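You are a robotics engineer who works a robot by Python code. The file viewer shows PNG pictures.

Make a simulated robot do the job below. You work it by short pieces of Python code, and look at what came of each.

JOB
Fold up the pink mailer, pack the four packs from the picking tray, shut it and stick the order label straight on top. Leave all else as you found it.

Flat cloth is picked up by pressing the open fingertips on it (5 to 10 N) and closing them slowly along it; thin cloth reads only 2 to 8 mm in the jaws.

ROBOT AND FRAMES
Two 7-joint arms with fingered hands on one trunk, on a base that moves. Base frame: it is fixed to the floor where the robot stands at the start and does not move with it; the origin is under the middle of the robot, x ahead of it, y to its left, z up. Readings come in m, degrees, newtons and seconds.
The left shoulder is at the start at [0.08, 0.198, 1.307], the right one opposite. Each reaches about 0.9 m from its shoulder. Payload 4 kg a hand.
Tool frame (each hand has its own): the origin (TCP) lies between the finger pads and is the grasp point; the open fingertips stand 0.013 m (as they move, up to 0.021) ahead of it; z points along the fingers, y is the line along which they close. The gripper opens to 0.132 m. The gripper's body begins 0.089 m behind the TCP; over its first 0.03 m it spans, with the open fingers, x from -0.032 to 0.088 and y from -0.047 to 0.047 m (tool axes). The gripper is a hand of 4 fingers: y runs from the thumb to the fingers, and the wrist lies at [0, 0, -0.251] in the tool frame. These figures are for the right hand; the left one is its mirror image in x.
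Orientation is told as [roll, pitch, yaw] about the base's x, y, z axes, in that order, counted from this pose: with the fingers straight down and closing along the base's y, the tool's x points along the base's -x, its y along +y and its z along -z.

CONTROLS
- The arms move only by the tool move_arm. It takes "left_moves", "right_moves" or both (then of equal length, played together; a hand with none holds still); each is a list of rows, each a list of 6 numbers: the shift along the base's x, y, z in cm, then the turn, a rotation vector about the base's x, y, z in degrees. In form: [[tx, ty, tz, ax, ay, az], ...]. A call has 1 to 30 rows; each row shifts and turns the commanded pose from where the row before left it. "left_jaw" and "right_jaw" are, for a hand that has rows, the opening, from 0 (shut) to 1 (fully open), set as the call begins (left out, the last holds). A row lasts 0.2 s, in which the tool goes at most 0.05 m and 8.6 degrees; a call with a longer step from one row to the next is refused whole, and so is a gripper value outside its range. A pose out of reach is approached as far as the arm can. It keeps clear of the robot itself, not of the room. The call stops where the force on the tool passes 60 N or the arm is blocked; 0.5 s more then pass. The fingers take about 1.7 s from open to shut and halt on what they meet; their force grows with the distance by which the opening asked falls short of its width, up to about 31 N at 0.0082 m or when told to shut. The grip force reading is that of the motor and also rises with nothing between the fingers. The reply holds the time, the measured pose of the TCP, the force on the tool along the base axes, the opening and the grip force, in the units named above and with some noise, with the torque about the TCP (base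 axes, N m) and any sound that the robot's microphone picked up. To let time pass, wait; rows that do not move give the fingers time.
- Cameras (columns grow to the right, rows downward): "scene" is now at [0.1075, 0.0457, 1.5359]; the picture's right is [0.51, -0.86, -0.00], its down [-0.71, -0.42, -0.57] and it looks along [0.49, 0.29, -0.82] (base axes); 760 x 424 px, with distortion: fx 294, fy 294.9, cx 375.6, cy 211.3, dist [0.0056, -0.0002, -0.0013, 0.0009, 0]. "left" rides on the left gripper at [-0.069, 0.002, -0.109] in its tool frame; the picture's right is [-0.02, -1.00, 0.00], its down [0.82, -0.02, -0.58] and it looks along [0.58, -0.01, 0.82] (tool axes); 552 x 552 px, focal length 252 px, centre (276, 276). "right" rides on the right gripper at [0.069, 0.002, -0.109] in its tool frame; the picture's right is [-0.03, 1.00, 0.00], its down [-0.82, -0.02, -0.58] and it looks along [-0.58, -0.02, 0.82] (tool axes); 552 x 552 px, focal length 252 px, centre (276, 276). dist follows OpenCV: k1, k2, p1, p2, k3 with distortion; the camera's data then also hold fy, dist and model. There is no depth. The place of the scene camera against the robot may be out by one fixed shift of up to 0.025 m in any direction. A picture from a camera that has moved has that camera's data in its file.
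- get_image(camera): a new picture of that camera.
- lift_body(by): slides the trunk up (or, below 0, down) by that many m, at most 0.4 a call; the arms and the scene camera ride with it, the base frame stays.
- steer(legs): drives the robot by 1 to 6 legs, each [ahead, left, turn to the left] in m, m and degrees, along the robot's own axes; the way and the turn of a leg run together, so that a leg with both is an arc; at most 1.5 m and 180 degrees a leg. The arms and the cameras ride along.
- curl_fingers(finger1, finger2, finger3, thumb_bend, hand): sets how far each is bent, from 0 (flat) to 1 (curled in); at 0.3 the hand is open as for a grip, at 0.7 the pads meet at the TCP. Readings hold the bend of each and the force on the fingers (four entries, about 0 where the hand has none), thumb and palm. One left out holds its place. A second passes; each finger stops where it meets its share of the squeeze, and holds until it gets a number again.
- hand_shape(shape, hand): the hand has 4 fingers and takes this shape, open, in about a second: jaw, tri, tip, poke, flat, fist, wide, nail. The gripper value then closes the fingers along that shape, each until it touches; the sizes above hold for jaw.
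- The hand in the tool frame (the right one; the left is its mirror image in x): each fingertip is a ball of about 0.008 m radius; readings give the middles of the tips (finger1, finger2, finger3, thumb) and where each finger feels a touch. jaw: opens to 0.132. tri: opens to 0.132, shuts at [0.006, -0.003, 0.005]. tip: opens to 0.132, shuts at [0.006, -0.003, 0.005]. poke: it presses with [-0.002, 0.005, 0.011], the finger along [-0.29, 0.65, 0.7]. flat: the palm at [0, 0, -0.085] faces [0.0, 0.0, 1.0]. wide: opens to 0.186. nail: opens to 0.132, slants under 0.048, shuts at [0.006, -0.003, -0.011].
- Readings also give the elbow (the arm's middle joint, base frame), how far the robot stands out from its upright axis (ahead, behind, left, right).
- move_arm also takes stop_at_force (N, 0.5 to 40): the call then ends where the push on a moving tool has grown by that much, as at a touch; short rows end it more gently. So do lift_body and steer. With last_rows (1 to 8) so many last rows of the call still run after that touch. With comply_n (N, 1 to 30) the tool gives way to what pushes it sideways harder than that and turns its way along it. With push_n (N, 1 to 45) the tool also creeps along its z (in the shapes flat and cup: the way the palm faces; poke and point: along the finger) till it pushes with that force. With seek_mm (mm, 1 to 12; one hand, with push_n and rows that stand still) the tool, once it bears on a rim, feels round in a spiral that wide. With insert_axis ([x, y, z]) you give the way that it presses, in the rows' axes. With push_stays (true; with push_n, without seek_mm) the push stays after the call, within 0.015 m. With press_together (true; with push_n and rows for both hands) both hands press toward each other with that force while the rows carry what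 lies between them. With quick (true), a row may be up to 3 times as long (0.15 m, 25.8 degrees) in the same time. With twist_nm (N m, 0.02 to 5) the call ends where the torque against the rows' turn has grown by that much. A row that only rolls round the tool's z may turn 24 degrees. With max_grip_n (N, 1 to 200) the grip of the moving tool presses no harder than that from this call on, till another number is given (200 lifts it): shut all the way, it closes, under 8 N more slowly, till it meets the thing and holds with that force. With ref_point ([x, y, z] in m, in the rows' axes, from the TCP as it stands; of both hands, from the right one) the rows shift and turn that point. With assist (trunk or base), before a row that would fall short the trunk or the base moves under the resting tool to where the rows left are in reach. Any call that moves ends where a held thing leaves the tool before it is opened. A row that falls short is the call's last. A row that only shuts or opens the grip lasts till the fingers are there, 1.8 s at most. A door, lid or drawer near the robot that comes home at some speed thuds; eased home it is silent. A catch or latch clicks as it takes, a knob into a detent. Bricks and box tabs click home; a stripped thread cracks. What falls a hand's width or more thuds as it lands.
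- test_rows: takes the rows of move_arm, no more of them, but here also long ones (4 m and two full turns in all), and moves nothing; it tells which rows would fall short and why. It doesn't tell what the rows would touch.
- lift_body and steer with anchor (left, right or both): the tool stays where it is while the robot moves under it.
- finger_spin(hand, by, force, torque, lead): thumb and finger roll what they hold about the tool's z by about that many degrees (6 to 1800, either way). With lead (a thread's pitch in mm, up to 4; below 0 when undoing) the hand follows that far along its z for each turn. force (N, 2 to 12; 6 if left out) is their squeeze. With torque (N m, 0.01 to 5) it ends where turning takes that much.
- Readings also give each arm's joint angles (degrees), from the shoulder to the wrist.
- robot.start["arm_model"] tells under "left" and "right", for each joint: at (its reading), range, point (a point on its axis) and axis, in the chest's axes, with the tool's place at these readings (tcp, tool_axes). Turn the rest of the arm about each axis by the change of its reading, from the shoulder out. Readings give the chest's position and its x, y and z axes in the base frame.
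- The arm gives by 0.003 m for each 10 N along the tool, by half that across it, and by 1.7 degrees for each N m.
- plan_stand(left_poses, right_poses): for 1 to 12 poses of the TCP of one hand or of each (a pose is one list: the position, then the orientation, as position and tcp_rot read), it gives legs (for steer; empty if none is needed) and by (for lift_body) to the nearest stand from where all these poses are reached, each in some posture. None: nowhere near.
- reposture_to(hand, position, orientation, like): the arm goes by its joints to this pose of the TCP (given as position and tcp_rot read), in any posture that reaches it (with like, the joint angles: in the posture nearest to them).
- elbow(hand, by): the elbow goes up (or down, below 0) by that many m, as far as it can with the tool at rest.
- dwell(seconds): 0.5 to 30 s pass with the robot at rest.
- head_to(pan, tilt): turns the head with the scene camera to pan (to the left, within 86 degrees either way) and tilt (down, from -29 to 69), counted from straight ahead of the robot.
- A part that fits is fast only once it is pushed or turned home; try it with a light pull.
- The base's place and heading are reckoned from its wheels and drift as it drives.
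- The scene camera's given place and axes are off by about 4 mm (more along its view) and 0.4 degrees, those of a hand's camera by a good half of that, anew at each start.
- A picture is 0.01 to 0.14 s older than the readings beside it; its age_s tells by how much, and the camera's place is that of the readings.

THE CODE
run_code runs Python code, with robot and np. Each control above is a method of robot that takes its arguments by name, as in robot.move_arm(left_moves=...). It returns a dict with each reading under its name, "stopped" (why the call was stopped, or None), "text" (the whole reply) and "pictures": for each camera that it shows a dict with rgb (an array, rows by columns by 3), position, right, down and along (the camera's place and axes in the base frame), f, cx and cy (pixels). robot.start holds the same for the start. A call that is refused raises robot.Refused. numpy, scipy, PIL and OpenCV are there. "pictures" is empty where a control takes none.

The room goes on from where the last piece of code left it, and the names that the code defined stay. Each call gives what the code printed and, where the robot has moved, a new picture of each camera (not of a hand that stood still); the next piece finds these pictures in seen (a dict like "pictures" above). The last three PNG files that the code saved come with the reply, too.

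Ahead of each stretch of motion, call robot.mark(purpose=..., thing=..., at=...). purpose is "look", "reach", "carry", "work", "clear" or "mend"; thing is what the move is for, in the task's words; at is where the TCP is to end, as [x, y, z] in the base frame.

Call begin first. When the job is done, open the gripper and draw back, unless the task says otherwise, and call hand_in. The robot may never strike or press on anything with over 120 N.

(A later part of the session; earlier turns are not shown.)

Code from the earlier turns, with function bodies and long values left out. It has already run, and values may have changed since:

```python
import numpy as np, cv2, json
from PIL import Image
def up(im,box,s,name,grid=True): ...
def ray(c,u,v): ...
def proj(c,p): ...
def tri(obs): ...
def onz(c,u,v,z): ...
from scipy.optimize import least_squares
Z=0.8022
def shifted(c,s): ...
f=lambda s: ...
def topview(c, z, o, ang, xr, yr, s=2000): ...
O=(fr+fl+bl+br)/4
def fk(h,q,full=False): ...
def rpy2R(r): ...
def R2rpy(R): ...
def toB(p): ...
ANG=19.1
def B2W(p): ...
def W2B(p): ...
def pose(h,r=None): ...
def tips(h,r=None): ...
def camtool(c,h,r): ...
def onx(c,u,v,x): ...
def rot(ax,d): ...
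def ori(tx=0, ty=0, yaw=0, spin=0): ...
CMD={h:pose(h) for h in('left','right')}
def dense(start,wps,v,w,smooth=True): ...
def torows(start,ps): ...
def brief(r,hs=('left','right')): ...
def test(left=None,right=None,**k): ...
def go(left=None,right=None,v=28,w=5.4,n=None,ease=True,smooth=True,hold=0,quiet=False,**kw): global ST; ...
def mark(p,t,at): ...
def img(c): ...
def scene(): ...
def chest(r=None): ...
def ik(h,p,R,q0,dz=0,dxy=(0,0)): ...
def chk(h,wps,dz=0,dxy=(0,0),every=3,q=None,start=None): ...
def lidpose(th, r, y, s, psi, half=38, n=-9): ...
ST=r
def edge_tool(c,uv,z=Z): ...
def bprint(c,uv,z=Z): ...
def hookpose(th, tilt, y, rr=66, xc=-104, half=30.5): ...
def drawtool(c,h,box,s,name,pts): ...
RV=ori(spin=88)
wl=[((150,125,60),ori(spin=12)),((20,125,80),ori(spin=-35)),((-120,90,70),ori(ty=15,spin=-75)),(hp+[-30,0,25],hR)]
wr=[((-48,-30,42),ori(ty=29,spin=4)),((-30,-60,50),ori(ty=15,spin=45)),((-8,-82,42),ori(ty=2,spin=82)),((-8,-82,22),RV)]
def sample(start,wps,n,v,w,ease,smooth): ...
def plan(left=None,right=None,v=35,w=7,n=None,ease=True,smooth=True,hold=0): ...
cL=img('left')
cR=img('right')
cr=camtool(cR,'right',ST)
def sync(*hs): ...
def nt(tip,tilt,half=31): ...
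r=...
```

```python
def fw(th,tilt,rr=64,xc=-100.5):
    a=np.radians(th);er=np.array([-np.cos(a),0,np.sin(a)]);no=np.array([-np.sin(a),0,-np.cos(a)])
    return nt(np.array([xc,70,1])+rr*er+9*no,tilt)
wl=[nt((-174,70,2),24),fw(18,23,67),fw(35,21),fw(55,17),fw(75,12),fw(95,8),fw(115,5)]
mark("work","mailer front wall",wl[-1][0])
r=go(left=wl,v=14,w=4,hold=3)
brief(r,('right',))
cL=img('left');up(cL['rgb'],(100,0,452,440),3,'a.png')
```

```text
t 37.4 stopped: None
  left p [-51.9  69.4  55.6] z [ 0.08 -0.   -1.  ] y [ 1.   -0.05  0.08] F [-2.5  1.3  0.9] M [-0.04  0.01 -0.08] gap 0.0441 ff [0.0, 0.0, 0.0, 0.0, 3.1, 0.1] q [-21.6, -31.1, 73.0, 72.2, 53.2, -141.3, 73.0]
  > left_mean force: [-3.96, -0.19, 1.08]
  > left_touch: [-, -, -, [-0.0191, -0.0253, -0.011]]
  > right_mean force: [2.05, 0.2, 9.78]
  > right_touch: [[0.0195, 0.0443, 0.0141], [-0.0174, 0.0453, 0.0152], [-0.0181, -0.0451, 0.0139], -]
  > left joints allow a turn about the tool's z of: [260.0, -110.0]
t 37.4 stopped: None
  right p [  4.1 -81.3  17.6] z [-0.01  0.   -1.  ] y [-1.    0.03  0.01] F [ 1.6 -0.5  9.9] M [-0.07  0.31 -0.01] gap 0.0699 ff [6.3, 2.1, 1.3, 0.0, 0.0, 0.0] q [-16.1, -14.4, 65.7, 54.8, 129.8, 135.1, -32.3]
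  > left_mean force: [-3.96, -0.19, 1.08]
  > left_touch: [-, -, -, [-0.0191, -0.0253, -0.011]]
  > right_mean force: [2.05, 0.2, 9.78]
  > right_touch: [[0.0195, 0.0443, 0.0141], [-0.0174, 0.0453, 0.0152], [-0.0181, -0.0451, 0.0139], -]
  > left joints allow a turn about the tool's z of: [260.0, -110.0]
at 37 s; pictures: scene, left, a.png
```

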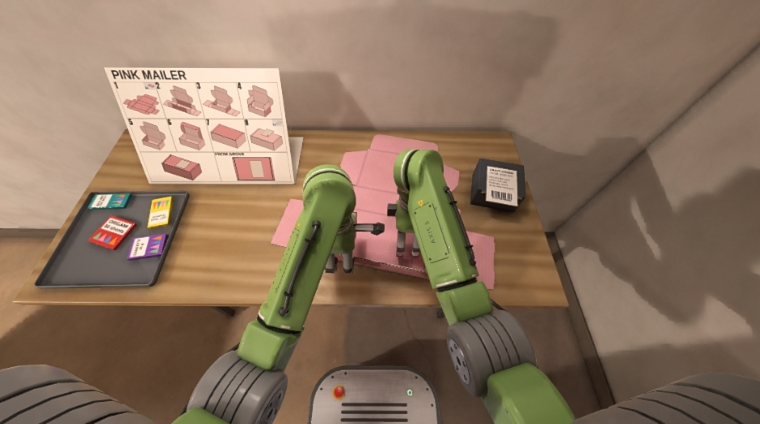

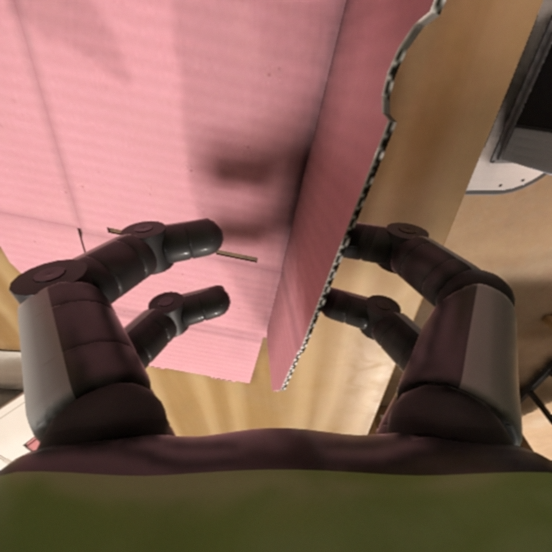

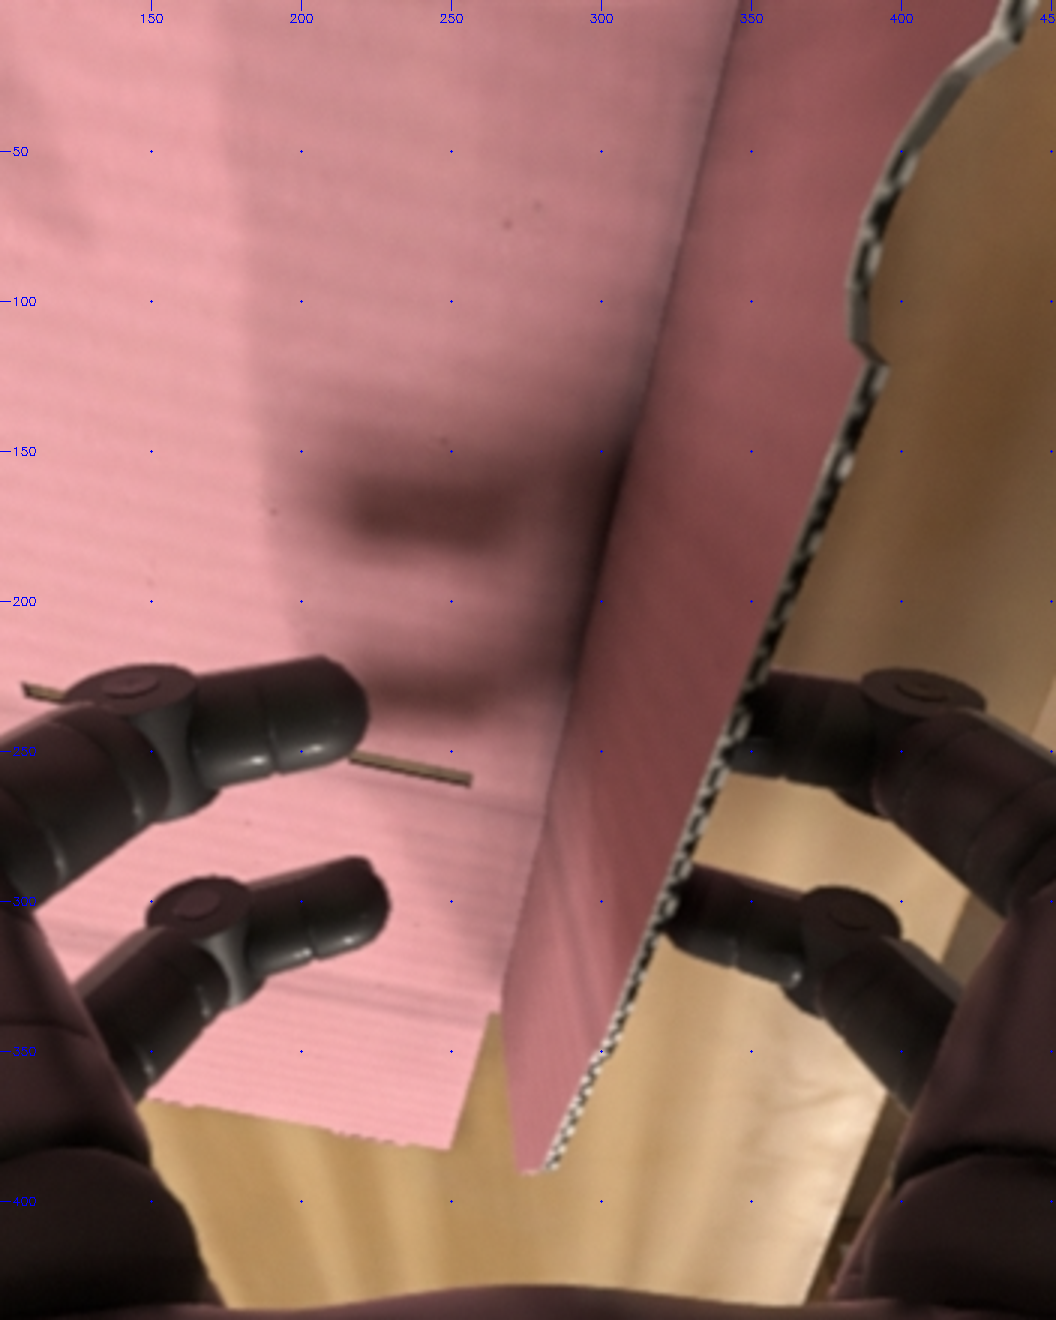

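```python
def Tm(R=np.eye(3),t=(0,0,0)):
    T=np.eye(4);T[:3,:3]=R;T[:3,3]=t;return T
ST0=dict(x=0,y=0,a=0,z=1,pitch=0,roll=0,F=0,B=0,Lid=0,Tk=0,FL=0,FR=0,BL=0,BR=0,DL=0,DR=0,SL=0,SR=0,RL=0,RR=0,IL=0,IR=0)
def panels(s):
    s={**ST0,**s};out={}
    T0=Tm(rot('z',s['a'])@rot('y',-s['pitch'])@rot('x',s['roll']),(s['x'],s['y'],s['z']))
    out['bottom']=(T0,[(-77,-120.5),(77,-120.5),(77,120.5),(-77,120.5)])
    for sx in(-1,1):
        for sy in(-1,1): out['slot%d%d'%(sx,sy)]=(T0,[(25*sx,113*sy),(57*sx,113*sy),(57*sx,117*sy),(25*sx,117*sy)])
    TF=T0@Tm(rot('y',s['F']),(-77,0,0));out['F']=(TF,[(0,-117.5),(-77,-117.5),(-77,-11),(-66,0),(-77,11),(-77,117.5),(0,117.5)])
    TB=T0@Tm(rot('y',-s['B']),(77,0,0));out['B']=(TB,[(0,-117.5),(78,-117.5),(78,117.5),(0,117.5)])
    TL=TB@Tm(rot('y',-s['Lid']),(78,0,0));out['Lid']=(TL,[(0,-110.5),(150,-110.5),(150,110.5),(0,110.5)])
    TT=TL@Tm(rot('y',-s['Tk']),(150,0,0));out['Tk']=(TT,[(0,-106),(55,-106),(67,-101),(72,-89),(72,89),(67,101),(55,106),(0,106)])
    for n,sy in(('L',1),('R',-1)):
        for w,Tw,sx in(('F',TF,-1),('B',TB,1)):
            out[w+n]=(Tw@Tm(rot('x',sy*s[w+n]),(0,117.5*sy,0)),[(sx*a,sy*b) for a,b in[(3,0),(3,69),(7,73),(58,73),(71.5,47),(75,0)]])
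        out['D'+n]=(TL@Tm(rot('x',sy*s['D'+n]),(0,110.5*sy,0)),[(a,sy*b) for a,b in[(2,0),(4,13),(15,32),(33,49),(64,68),(119,68),(143,0)]])
        TS=T0@Tm(rot('x',sy*s['S'+n]),(0,120.5*sy,0));out['S'+n]=(TS,[(-78.5,0),(-78.5,77.5*sy),(78.5,77.5*sy),(78.5,0)])
        TR=TS@Tm(rot('x',sy*s['R'+n]),(0,77.5*sy,0));out['R'+n]=(TR,[(-75,0),(-75,7*sy),(75,7*sy),(75,0)])
        TI=TR@Tm(rot('x',sy*s['I'+n]),(0,7*sy,0));out['I'+n]=(TI,[(a,sy*b) for a,b in[(-75,0),(-71.5,76.5),(-55,76.5),(-54,79.5),(-28,79.5),(-27,76.5),(27,76.5),(28,79.5),(54,79.5),(55,76.5),(71.5,76.5),(75,0)]])
    return out
def ppt(s,name,a,b,n=0): return (panels(s)[name][0]@np.array([a,b,n,1.]))[:3]
def overlay(c,s,name,box=None,sc_=2,only=None):
    H,W=c['rgb'].shape[:2];box=box or(0,0,W,H)
    im=np.array(Image.fromarray(c['rgb']).crop(box).resize((int((box[2]-box[0])*sc_),int((box[3]-box[1])*sc_)),Image.BICUBIC))
    for k,(T,poly) in panels(s).items():
        if only and not any(k.startswith(o) for o in only): continue
        P=np.array([(T@[a,b,0,1])[:3] for a,b in poly+poly[:1]])
        for p,q in zip(P[:-1],P[1:]):
            X=B2W(p+(q-p)*np.linspace(0,1,10)[:,None]);X=X[(X-c['position'])@np.array(c['along'])>0.02]
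            if len(X)<2: continue
            uv=(proj(c,X)-box[:2]+0.5)*sc_
            cv2.polylines(im,[np.clip(uv*8,-1e6,1e6).astype(np.int32)],False,(0,200,255),1,cv2.LINE_AA,3)
    Image.fromarray(im).save(name)
def fit(s,free,pts=(),lines=()):
    # pts: (cam,(u,v),panel,(a,b)); lines: (cam,(u,v),panel,(a,b),(a2,b2))
    def f(x):
        t={**s,**dict(zip(free,x))};Pn=panels(t);e=[]
        for c,uv,k,ab in pts: e+=list(proj(c,B2W((Pn[k][0]@[ab[0],ab[1],ab[2] if len(ab)>2 else 0,1])[:3]))[0]-uv)
        for c,uv,k,A,B_ in lines:
            a=B2W((Pn[k][0]@[A[0],A[1],A[2] if len(A)>2 else 0,1])[:3]);b=B2W((Pn[k][0]@[B_[0],B_[1],B_[2] if len(B_)>2 else 0,1])[:3]);o,d=ray(c,*uv)
            n=np.cross(a-o,b-o);e.append(n@d/np.linalg.norm(n)*c['f'])
        return np.array(e)
    r=least_squares(f,[float({**ST0,**s}[k]) for k in free]);t={**s,**{k:round(float(v),1) for k,v in zip(free,r.x)}}
    print(t,'res',r.fun.round(1));return t
cR=img('right');sc=scene()
BS=fit(dict(x=-10,y=-10,a=-10,F=80),['x','y','a','F'],pts=[(cL,(257,259.5),'bottom',(-57,115,1)),(cL,(107,229.5),'bottom',(57,115,1)),(cL,(393,121),'F',(-77,11)),(cL,(302,349),'F',(-77,117.5)),(cL,(249,383),'IL',(-71.5,76.5,1))],lines=[(cL,(346,0),'F',(0,-100),(0,100)),(cL,(283,265),'F',(0,-100),(0,100))])
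overlay(cL,BS,'a.png');overlay(cR,BS,'b.png');overlay(sc,BS,'c.png',(240,110,540,330),5)
```

```text
{'x': 0.6, 'y': -22.2, 'a': -11.8, 'F': 78.0} res [-0.2  1.  -1.   0.2  0.  -1.   0.4  2.2 -0.1  1.   0.6 -0.3]
at 37 s; pictures: a.png, b.png, c.png
```

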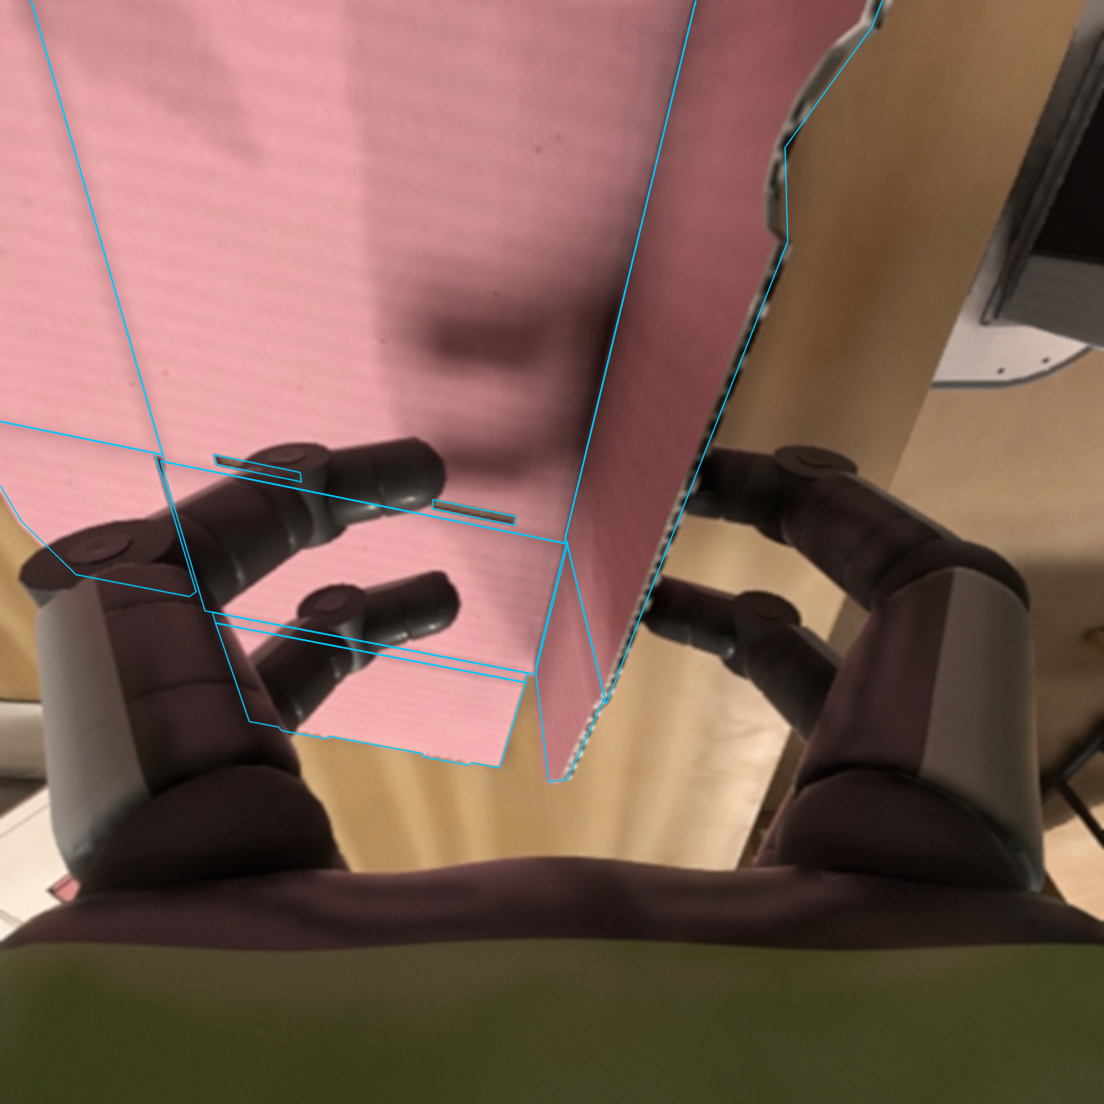

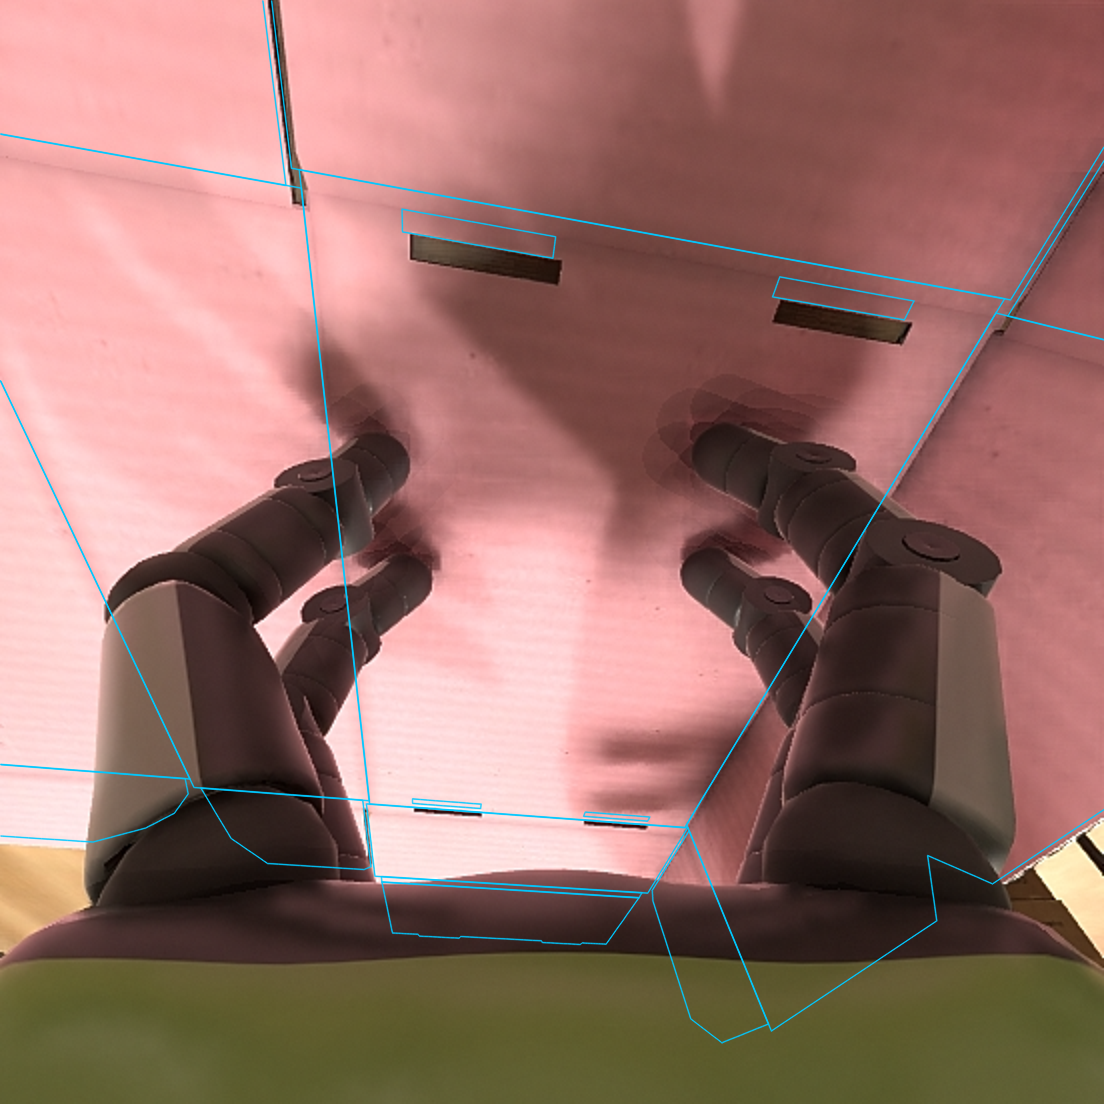

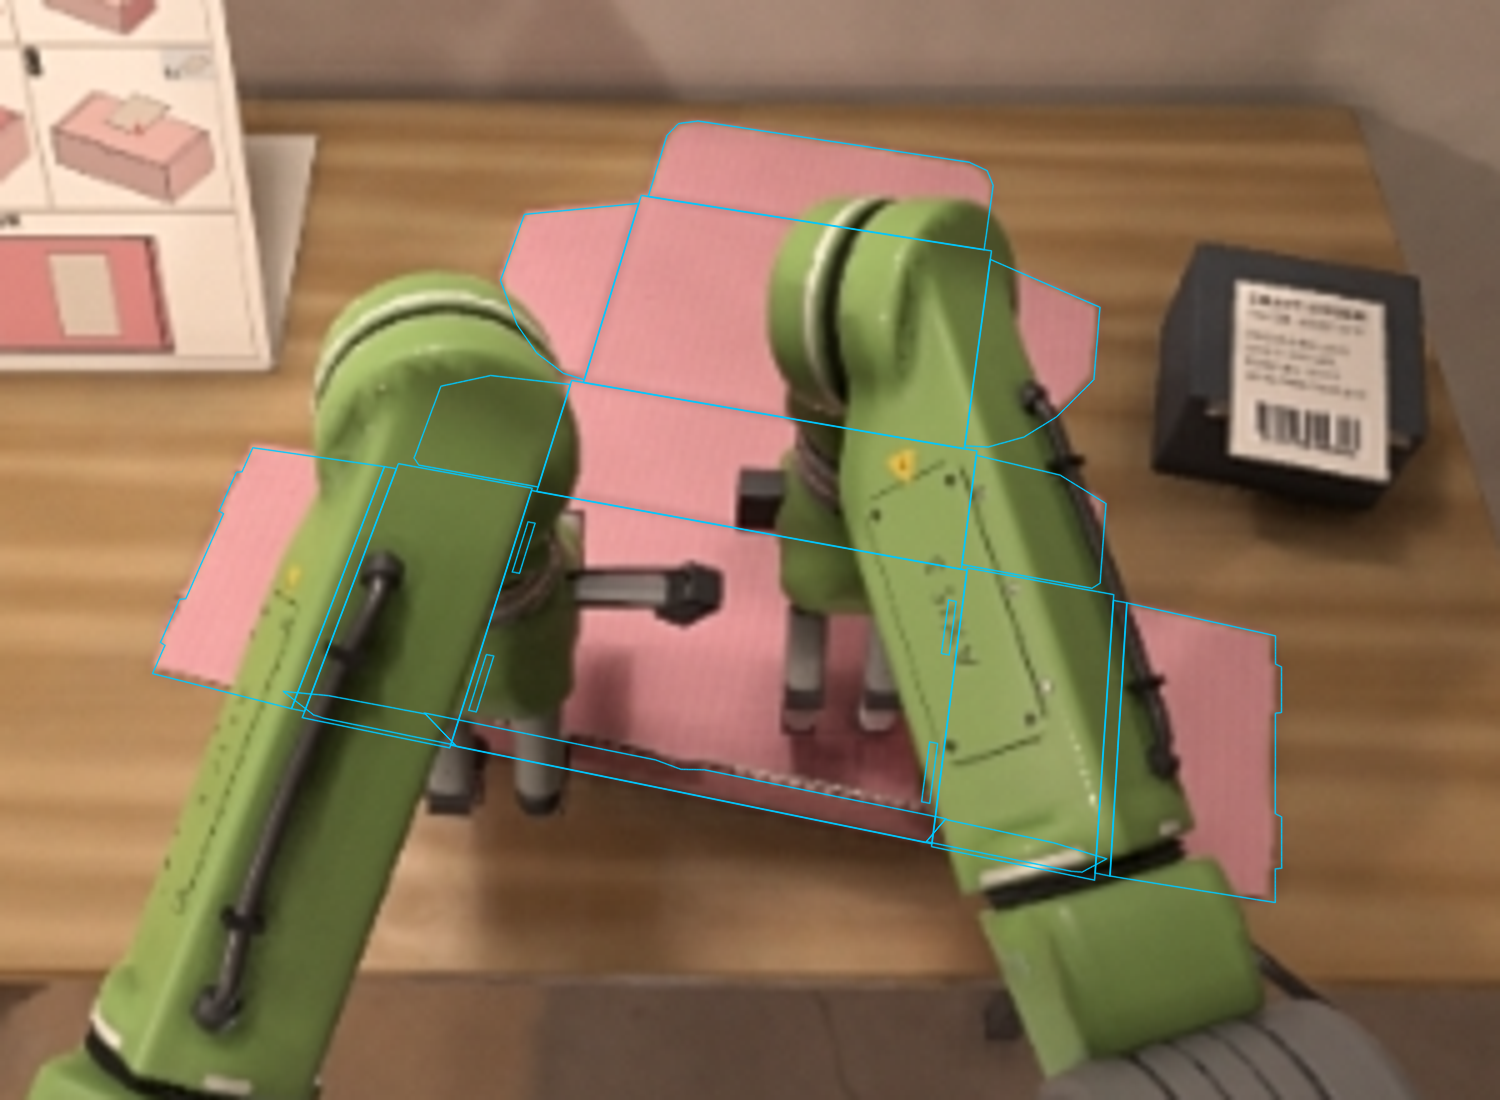

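```python
mark("carry","pink mailer",(-95,70,25))
LV=ori(ty=3,spin=-90);RV=ori(spin=90)
r=go(left=[((-75,70,48),LV),((-95,68,25),LV)],right=[((2,-82,24),RV),((-35,-84,28),RV)],n=5)
cL=img('left');cR=img('right');overlay(cL,{**BS,'F':50},'a.png',only=['F','slot','S'])
```

```text
t 38.9 stopped: None
  left p [-94.7  69.   24.7] z [ 0.05 -0.   -1.  ] y [ 1.   -0.01  0.05] F [-0.5  0.1  0.1] M [ 0.05 -0.04  0.02] gap 0.0445 ff [0.0, 1.2, 0.0, 0.0, 0.1, 0.0] q [-24.2, -39.1, 70.6, 78.1, 49.9, -135.9, 74.2]
  right p [-36.2 -82.8  27.7] z [-0.  0. -1.] y [-1. -0.  0.] F [-1.  -0.7 -0.8] M [0.   0.01 0.05] gap 0.07 ff [0.0, 0.0, 0.0, 0.0, 0.1, 0.1] q [-17.6, -26.2, 72.5, 61.3, 128.0, 137.4, -34.3]
  > left_touch: [-, [0.0228, 0.0271, -0.002], -, -]
  > left joints allow a turn about the tool's z of: [270.0, -100.0]
  > right joints allow a turn about the tool's z of: [220.0, -140.0]
at 39 s; pictures: scene, right, left, a.png
```

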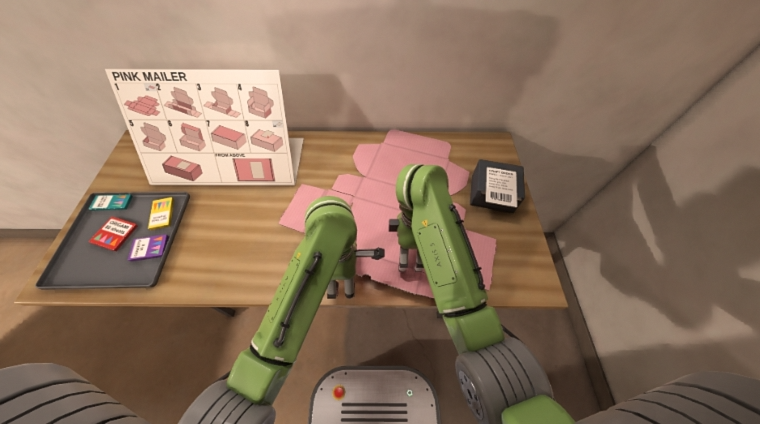

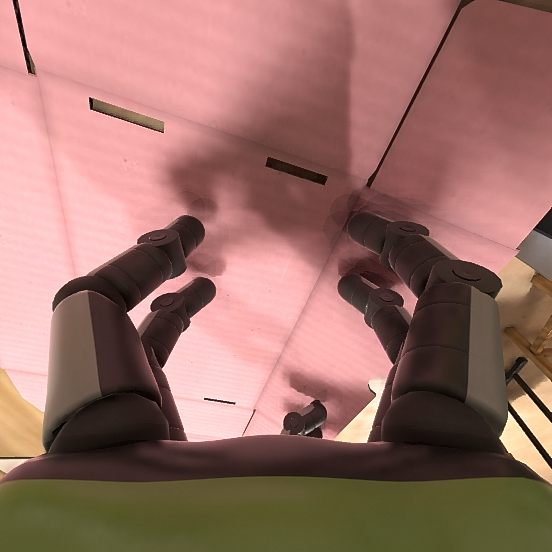

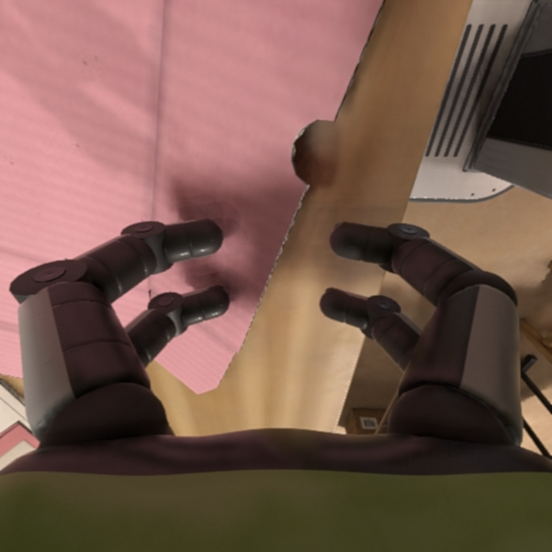

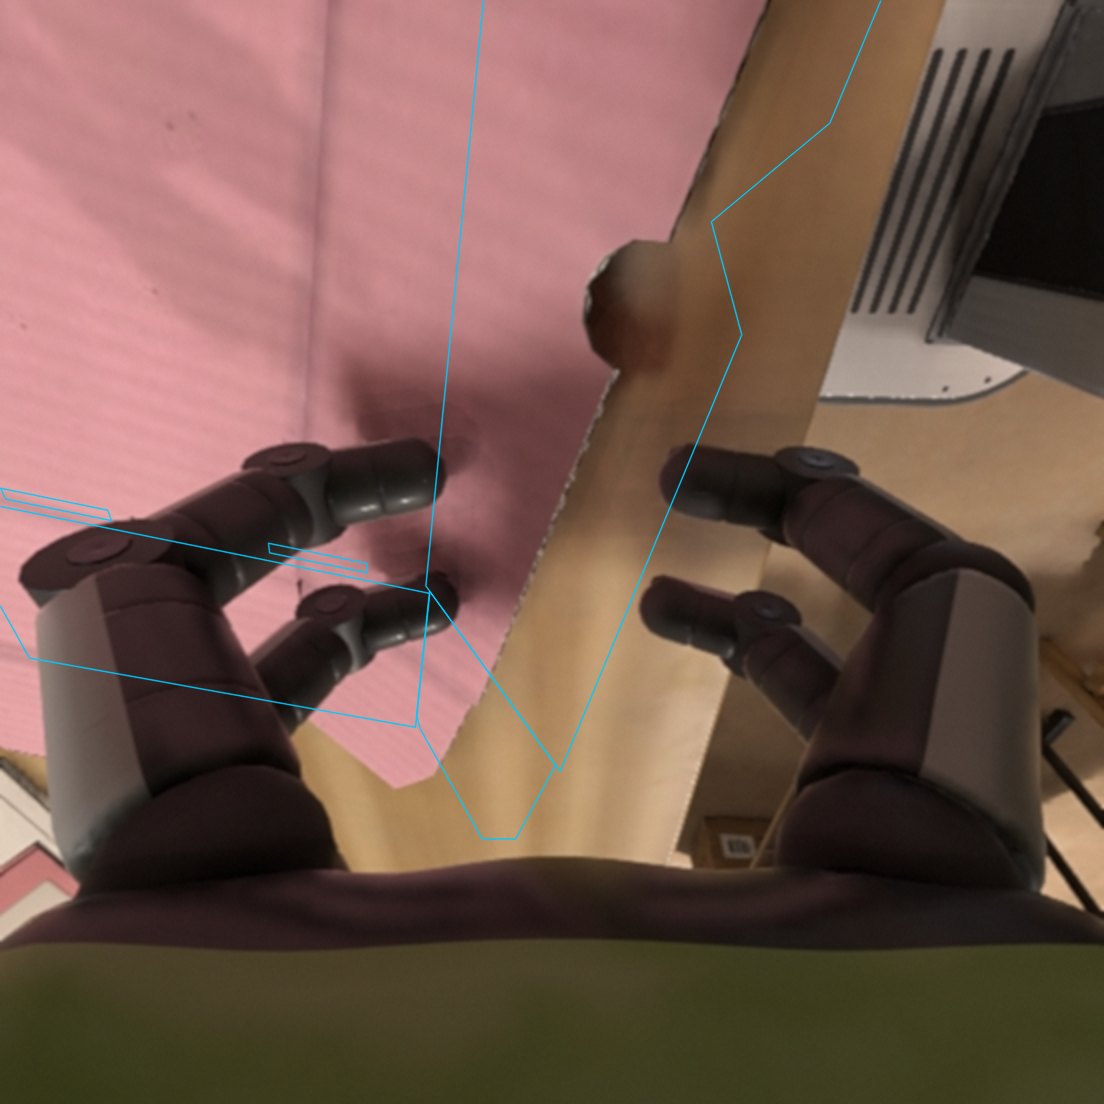

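```python
sc=scene()
BS=fit(dict(x=20,y=-20,a=-20,F=40),['x','y','a','F'],pts=[(cL,(309,185),'F',(-77,11)),(cL,(337,120.5),'F',(-77,-11)),(cL,(238,353),'F',(-77,117.5)),(cL,(198,394),'FL',(-58,73)),(cR,(90,104),'bottom',(57,-115,1)),(cR,(164,127),'bottom',(25,-115,1)),(cR,(267,163),'bottom',(-25,-115,1)),(cR,(326,181),'bottom',(-57,-115,1))],lines=[(cL,(165,0),'F',(0,-100),(0,100)),(cL,(154,210),'F',(0,-100),(0,100))])
overlay(cL,BS,'a.png');overlay(sc,BS,'c.png',(240,110,540,330),5)
print(tips('left'),tips('right'))
```

```text
{'x': 27.5, 'y': -26.3, 'a': -17.7, 'F': 27.1} res [ 1.2  6.5 -0.4  7.1  3.8  4.   2.6  2.7 -6.  -4.6 -4.2 -3.4 -1.6 -5.8 -0.1 -4.5  4.3  3.9]
[[ -64.9724   50.579    36.4981]
 [ -64.3038   86.3771   37.1936]
 [-125.5838   86.9986   33.3735]
 [-126.6276   51.2085   34.0598]] [[ -79.8539 -100.2843   22.6459]
 [ -79.7166  -64.8832   22.2074]
 [   6.8831  -64.5321   22.2566]
 [   7.0476 -101.1324   22.4925]]
at 39 s; pictures: a.png, c.png
```

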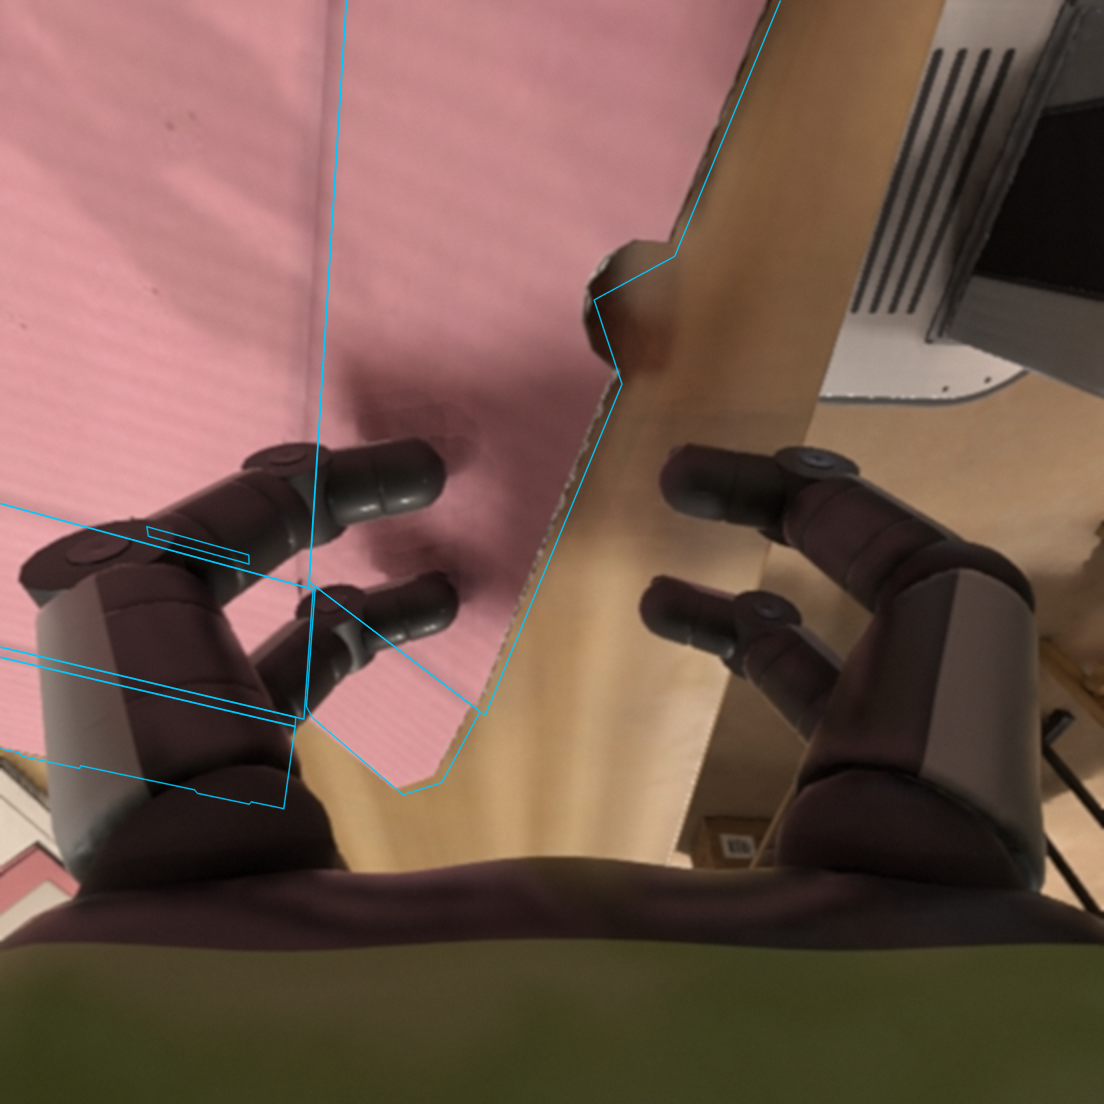

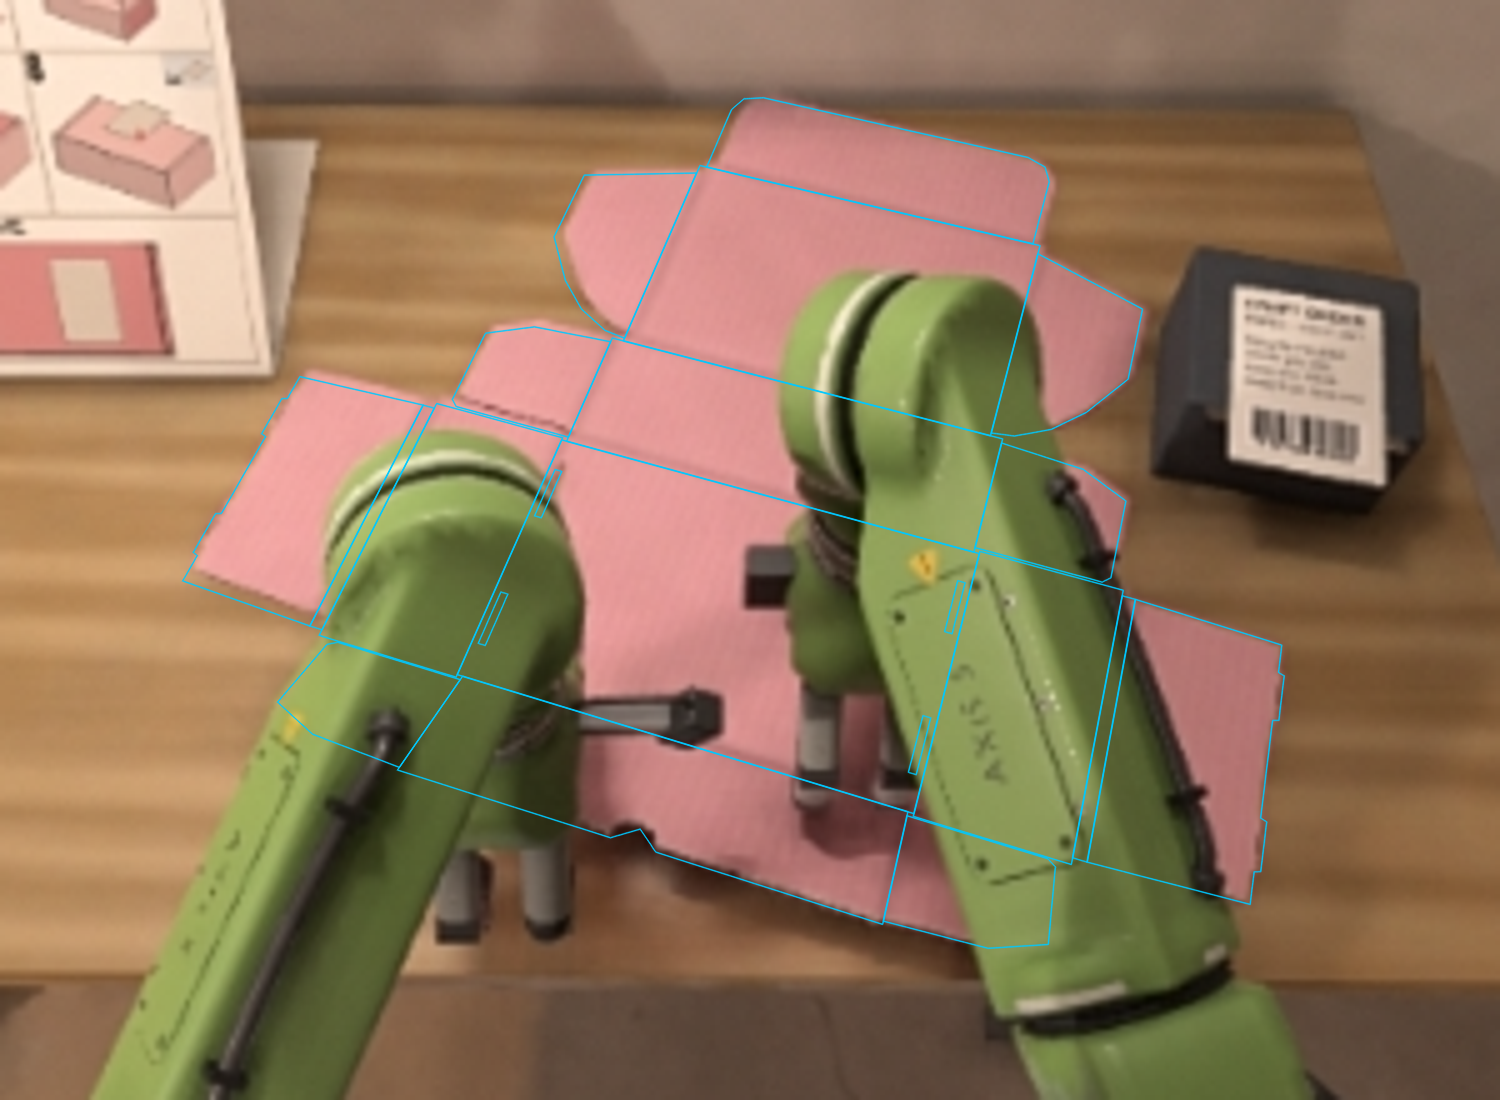

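```python
mark("mend","pink mailer",(-188,62,4))
LV=ori(ty=0,spin=-90)
r=go(left=[((-75,69,14),LV),((-57,68,4),LV)],right=[((-29,-84,20.5),RV)],n=4)
r=go(left=[((-188,62,4),LV)],right=[((-114,-88,20.5),RV)],v=16)
print(tips('left'),tips('right'))
cL=img('left');cR=img('right');sc=scene()
overlay(sc,dict(x=-73,y=-35,a=0,F=35),'c.png',(240,130,540,350),5)
```

```text
t 40.1 stopped: None
  left p [-56.   69.2   5.2] z [ 0.01 -0.   -1.  ] y [ 1.   -0.    0.01] F [-1.8 -0.9  5.6] M [ 0.15 -0.19 -0.02] gap 0.0472 ff [0.1, 5.3, 0.0, 0.0, 1.4, 0.0] q [-21.1, -27.4, 66.8, 67.9, 51.1, -136.4, 72.1]
  right p [-30.7 -83.9  21.1] z [-0.  0. -1.] y [-1. -0.  0.] F [0.3 0.5 3.8] M [0.06 0.14 0.  ] gap 0.0694 ff [0.0, 3.1, 0.0, 0.0, 0.0, 0.1] q [-17.3, -24.3, 71.2, 60.8, 128.1, 137.5, -34.7]
  > left_touch: [-, [0.0224, 0.0244, -0.0042], -, [-0.0189, -0.0317, -0.0181]]
  > right_touch: [-, [-0.0231, 0.0435, 0.0145], -, -]
  > left joints allow a turn about the tool's z of: [260.0, -110.0]
  > right joints allow a turn about the tool's z of: [220.0, -140.0]
t 43.5 stopped: None
  left p [-188.7   63.9    6.7] z [ 0.01 -0.   -1.  ] y [1.   0.   0.01] F [1.5 1.1 6.4] M [ 0.12 -0.23  0.02] gap 0.0484 ff [1.6, 6.0, 0.2, 0.1, 0.9, 0.0] q [-33.2, -56.1, 72.0, 90.2, 49.6, -134.1, 82.7]
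  right p [-115.1  -86.5   21.1] z [-0.  0. -1.] y [-1. -0.  0.] F [ 1.7 -1.2  2.8] M [0.07 0.19 0.  ] gap 0.0695 ff [0.6, 2.9, 0.1, 0.0, 0.1, 0.1] q [-21.6, -44.5, 75.2, 78.2, 126.3, 139.8, -32.1]
  > left_touch: [[-0.0141, 0.0285, -0.0004], [0.0212, 0.0285, -0.0021], -, [-0.019, -0.0292, -0.0164]]
  > right_touch: [[0.0133, 0.0438, 0.0154], [-0.0223, 0.0431, 0.0138], -, -]
  > left joints allow a turn about the tool's z of: [270.0, -90.0]
  > right joints allow a turn about the tool's z of: [220.0, -150.0]
[[-155.6466   45.6766   16.9626]
 [-156.8521   82.3779   17.6901]
 [-219.2478   81.5764   16.8559]
 [-220.6527   45.6777   17.6088]] [[-158.8007 -103.9535   16.0459]
 [-157.1628  -68.151    16.3054]
 [ -72.0636  -68.2013   15.6566]
 [ -71.8992 -104.8016   15.8925]]
at 44 s; pictures: scene, right, left, c.png
```

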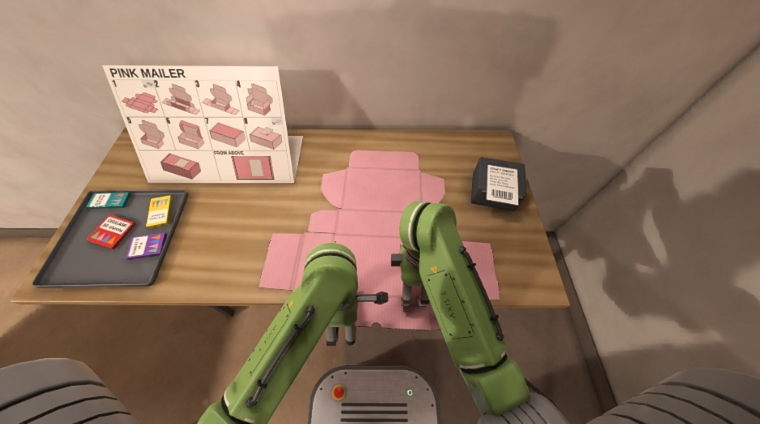

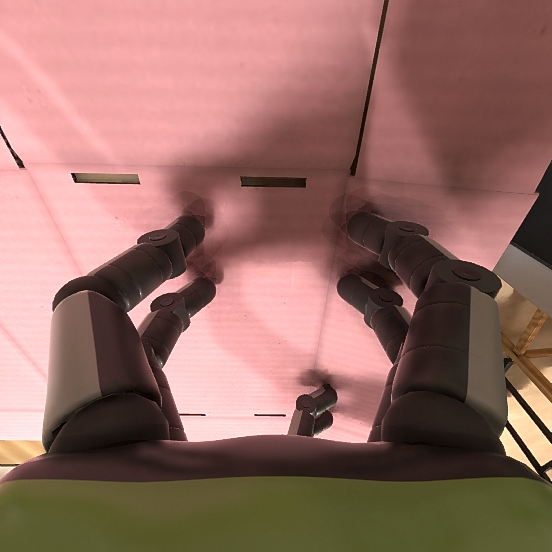

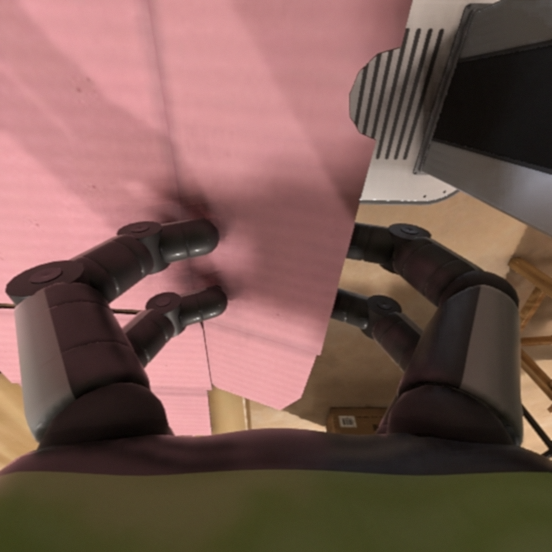

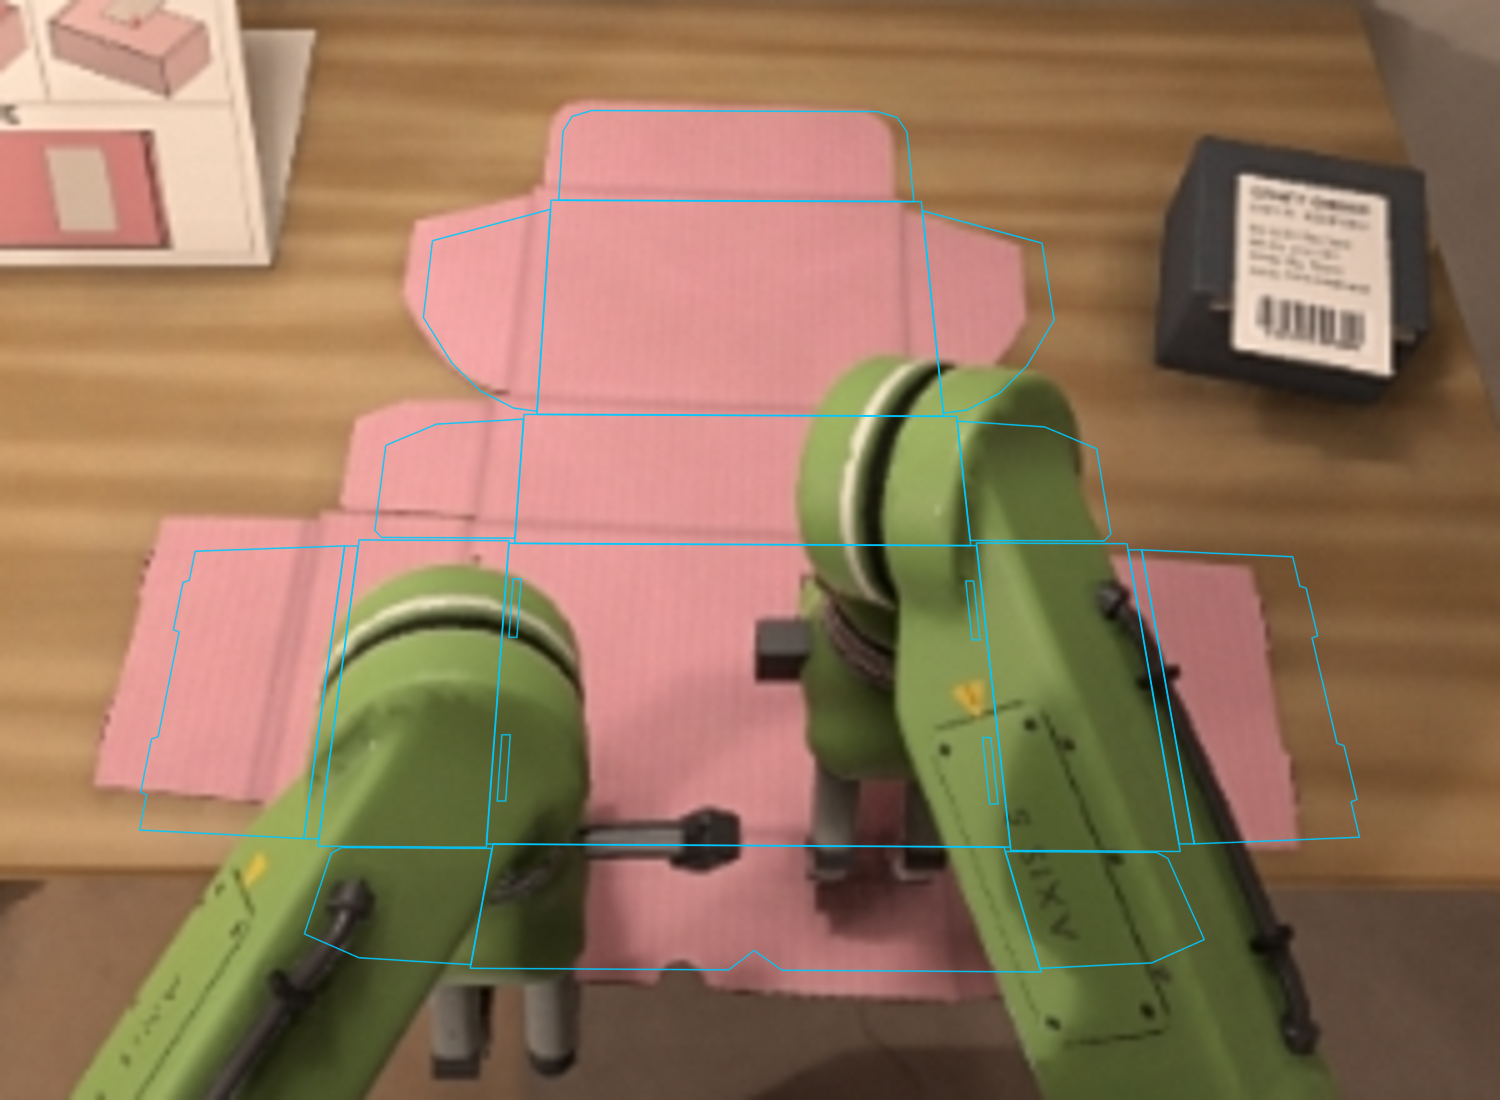

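```python
BS=fit(dict(x=-70,y=-10,a=-2,F=25),['x','y','a','F','pitch','z'],pts=[(cR,(72,177.5),'bottom',(57,-115,1)),(cR,(139,179),'bottom',(25,-115,1)),(cR,(241,181.5),'bottom',(-25,-115,1)),(cR,(305.5,182.5),'bottom',(-57,-115,1)),(cR,(255,414.5),'bottom',(-25,115,1)),(cR,(285,415),'bottom',(-57,115,1)),(cR,(205,414.5),'bottom',(25,115,1)),(cR,(534,194),'F',(-77,-117.5))])
overlay(cR,BS,'a.png')
BL_=fit(BS,['x','y','a','F','pitch'],pts=[(cL,(375,139),'F',(-77,11)),(cL,(401,48),'F',(-77,-11)),(cL,(320,355),'F',(-77,117.5)),(cL,(281,410),'FL',(-58,73)),(cL,(212,434),'IL',(-72,60))][:4],lines=[(cL,(150,0),'F',(0,-100),(0,100)),(cL,(178,190),'F',(0,-100),(0,100)),(cL,(2,304),'B',(0,-100),(0,100))][:2])
overlay(cL,BS,'b.png');up(sc['rgb'],(240,180,400,330),8,'c.png',False)
```

```text
{'x': -67.0, 'y': -8.3, 'a': -2.5, 'F': 16.1, 'pitch': -0.2, 'z': 1.7} res [ 0.1  0.  -0.8 -0.1 -0.1 -0.4  0.7  0.  -0.4  0.1  1.1  0.1  0.4 -0.5 -0.3  0.5]
{'x': -67.1, 'y': -12.0, 'a': -2.0, 'F': 17.5, 'pitch': -0.1, 'z': 1.7} res [ 1.1  1.4 -0.9 -0.8  1.  -0.4 -1.4 -0.4 -0.8  0.8]
at 44 s; pictures: a.png, b.png, c.png
```

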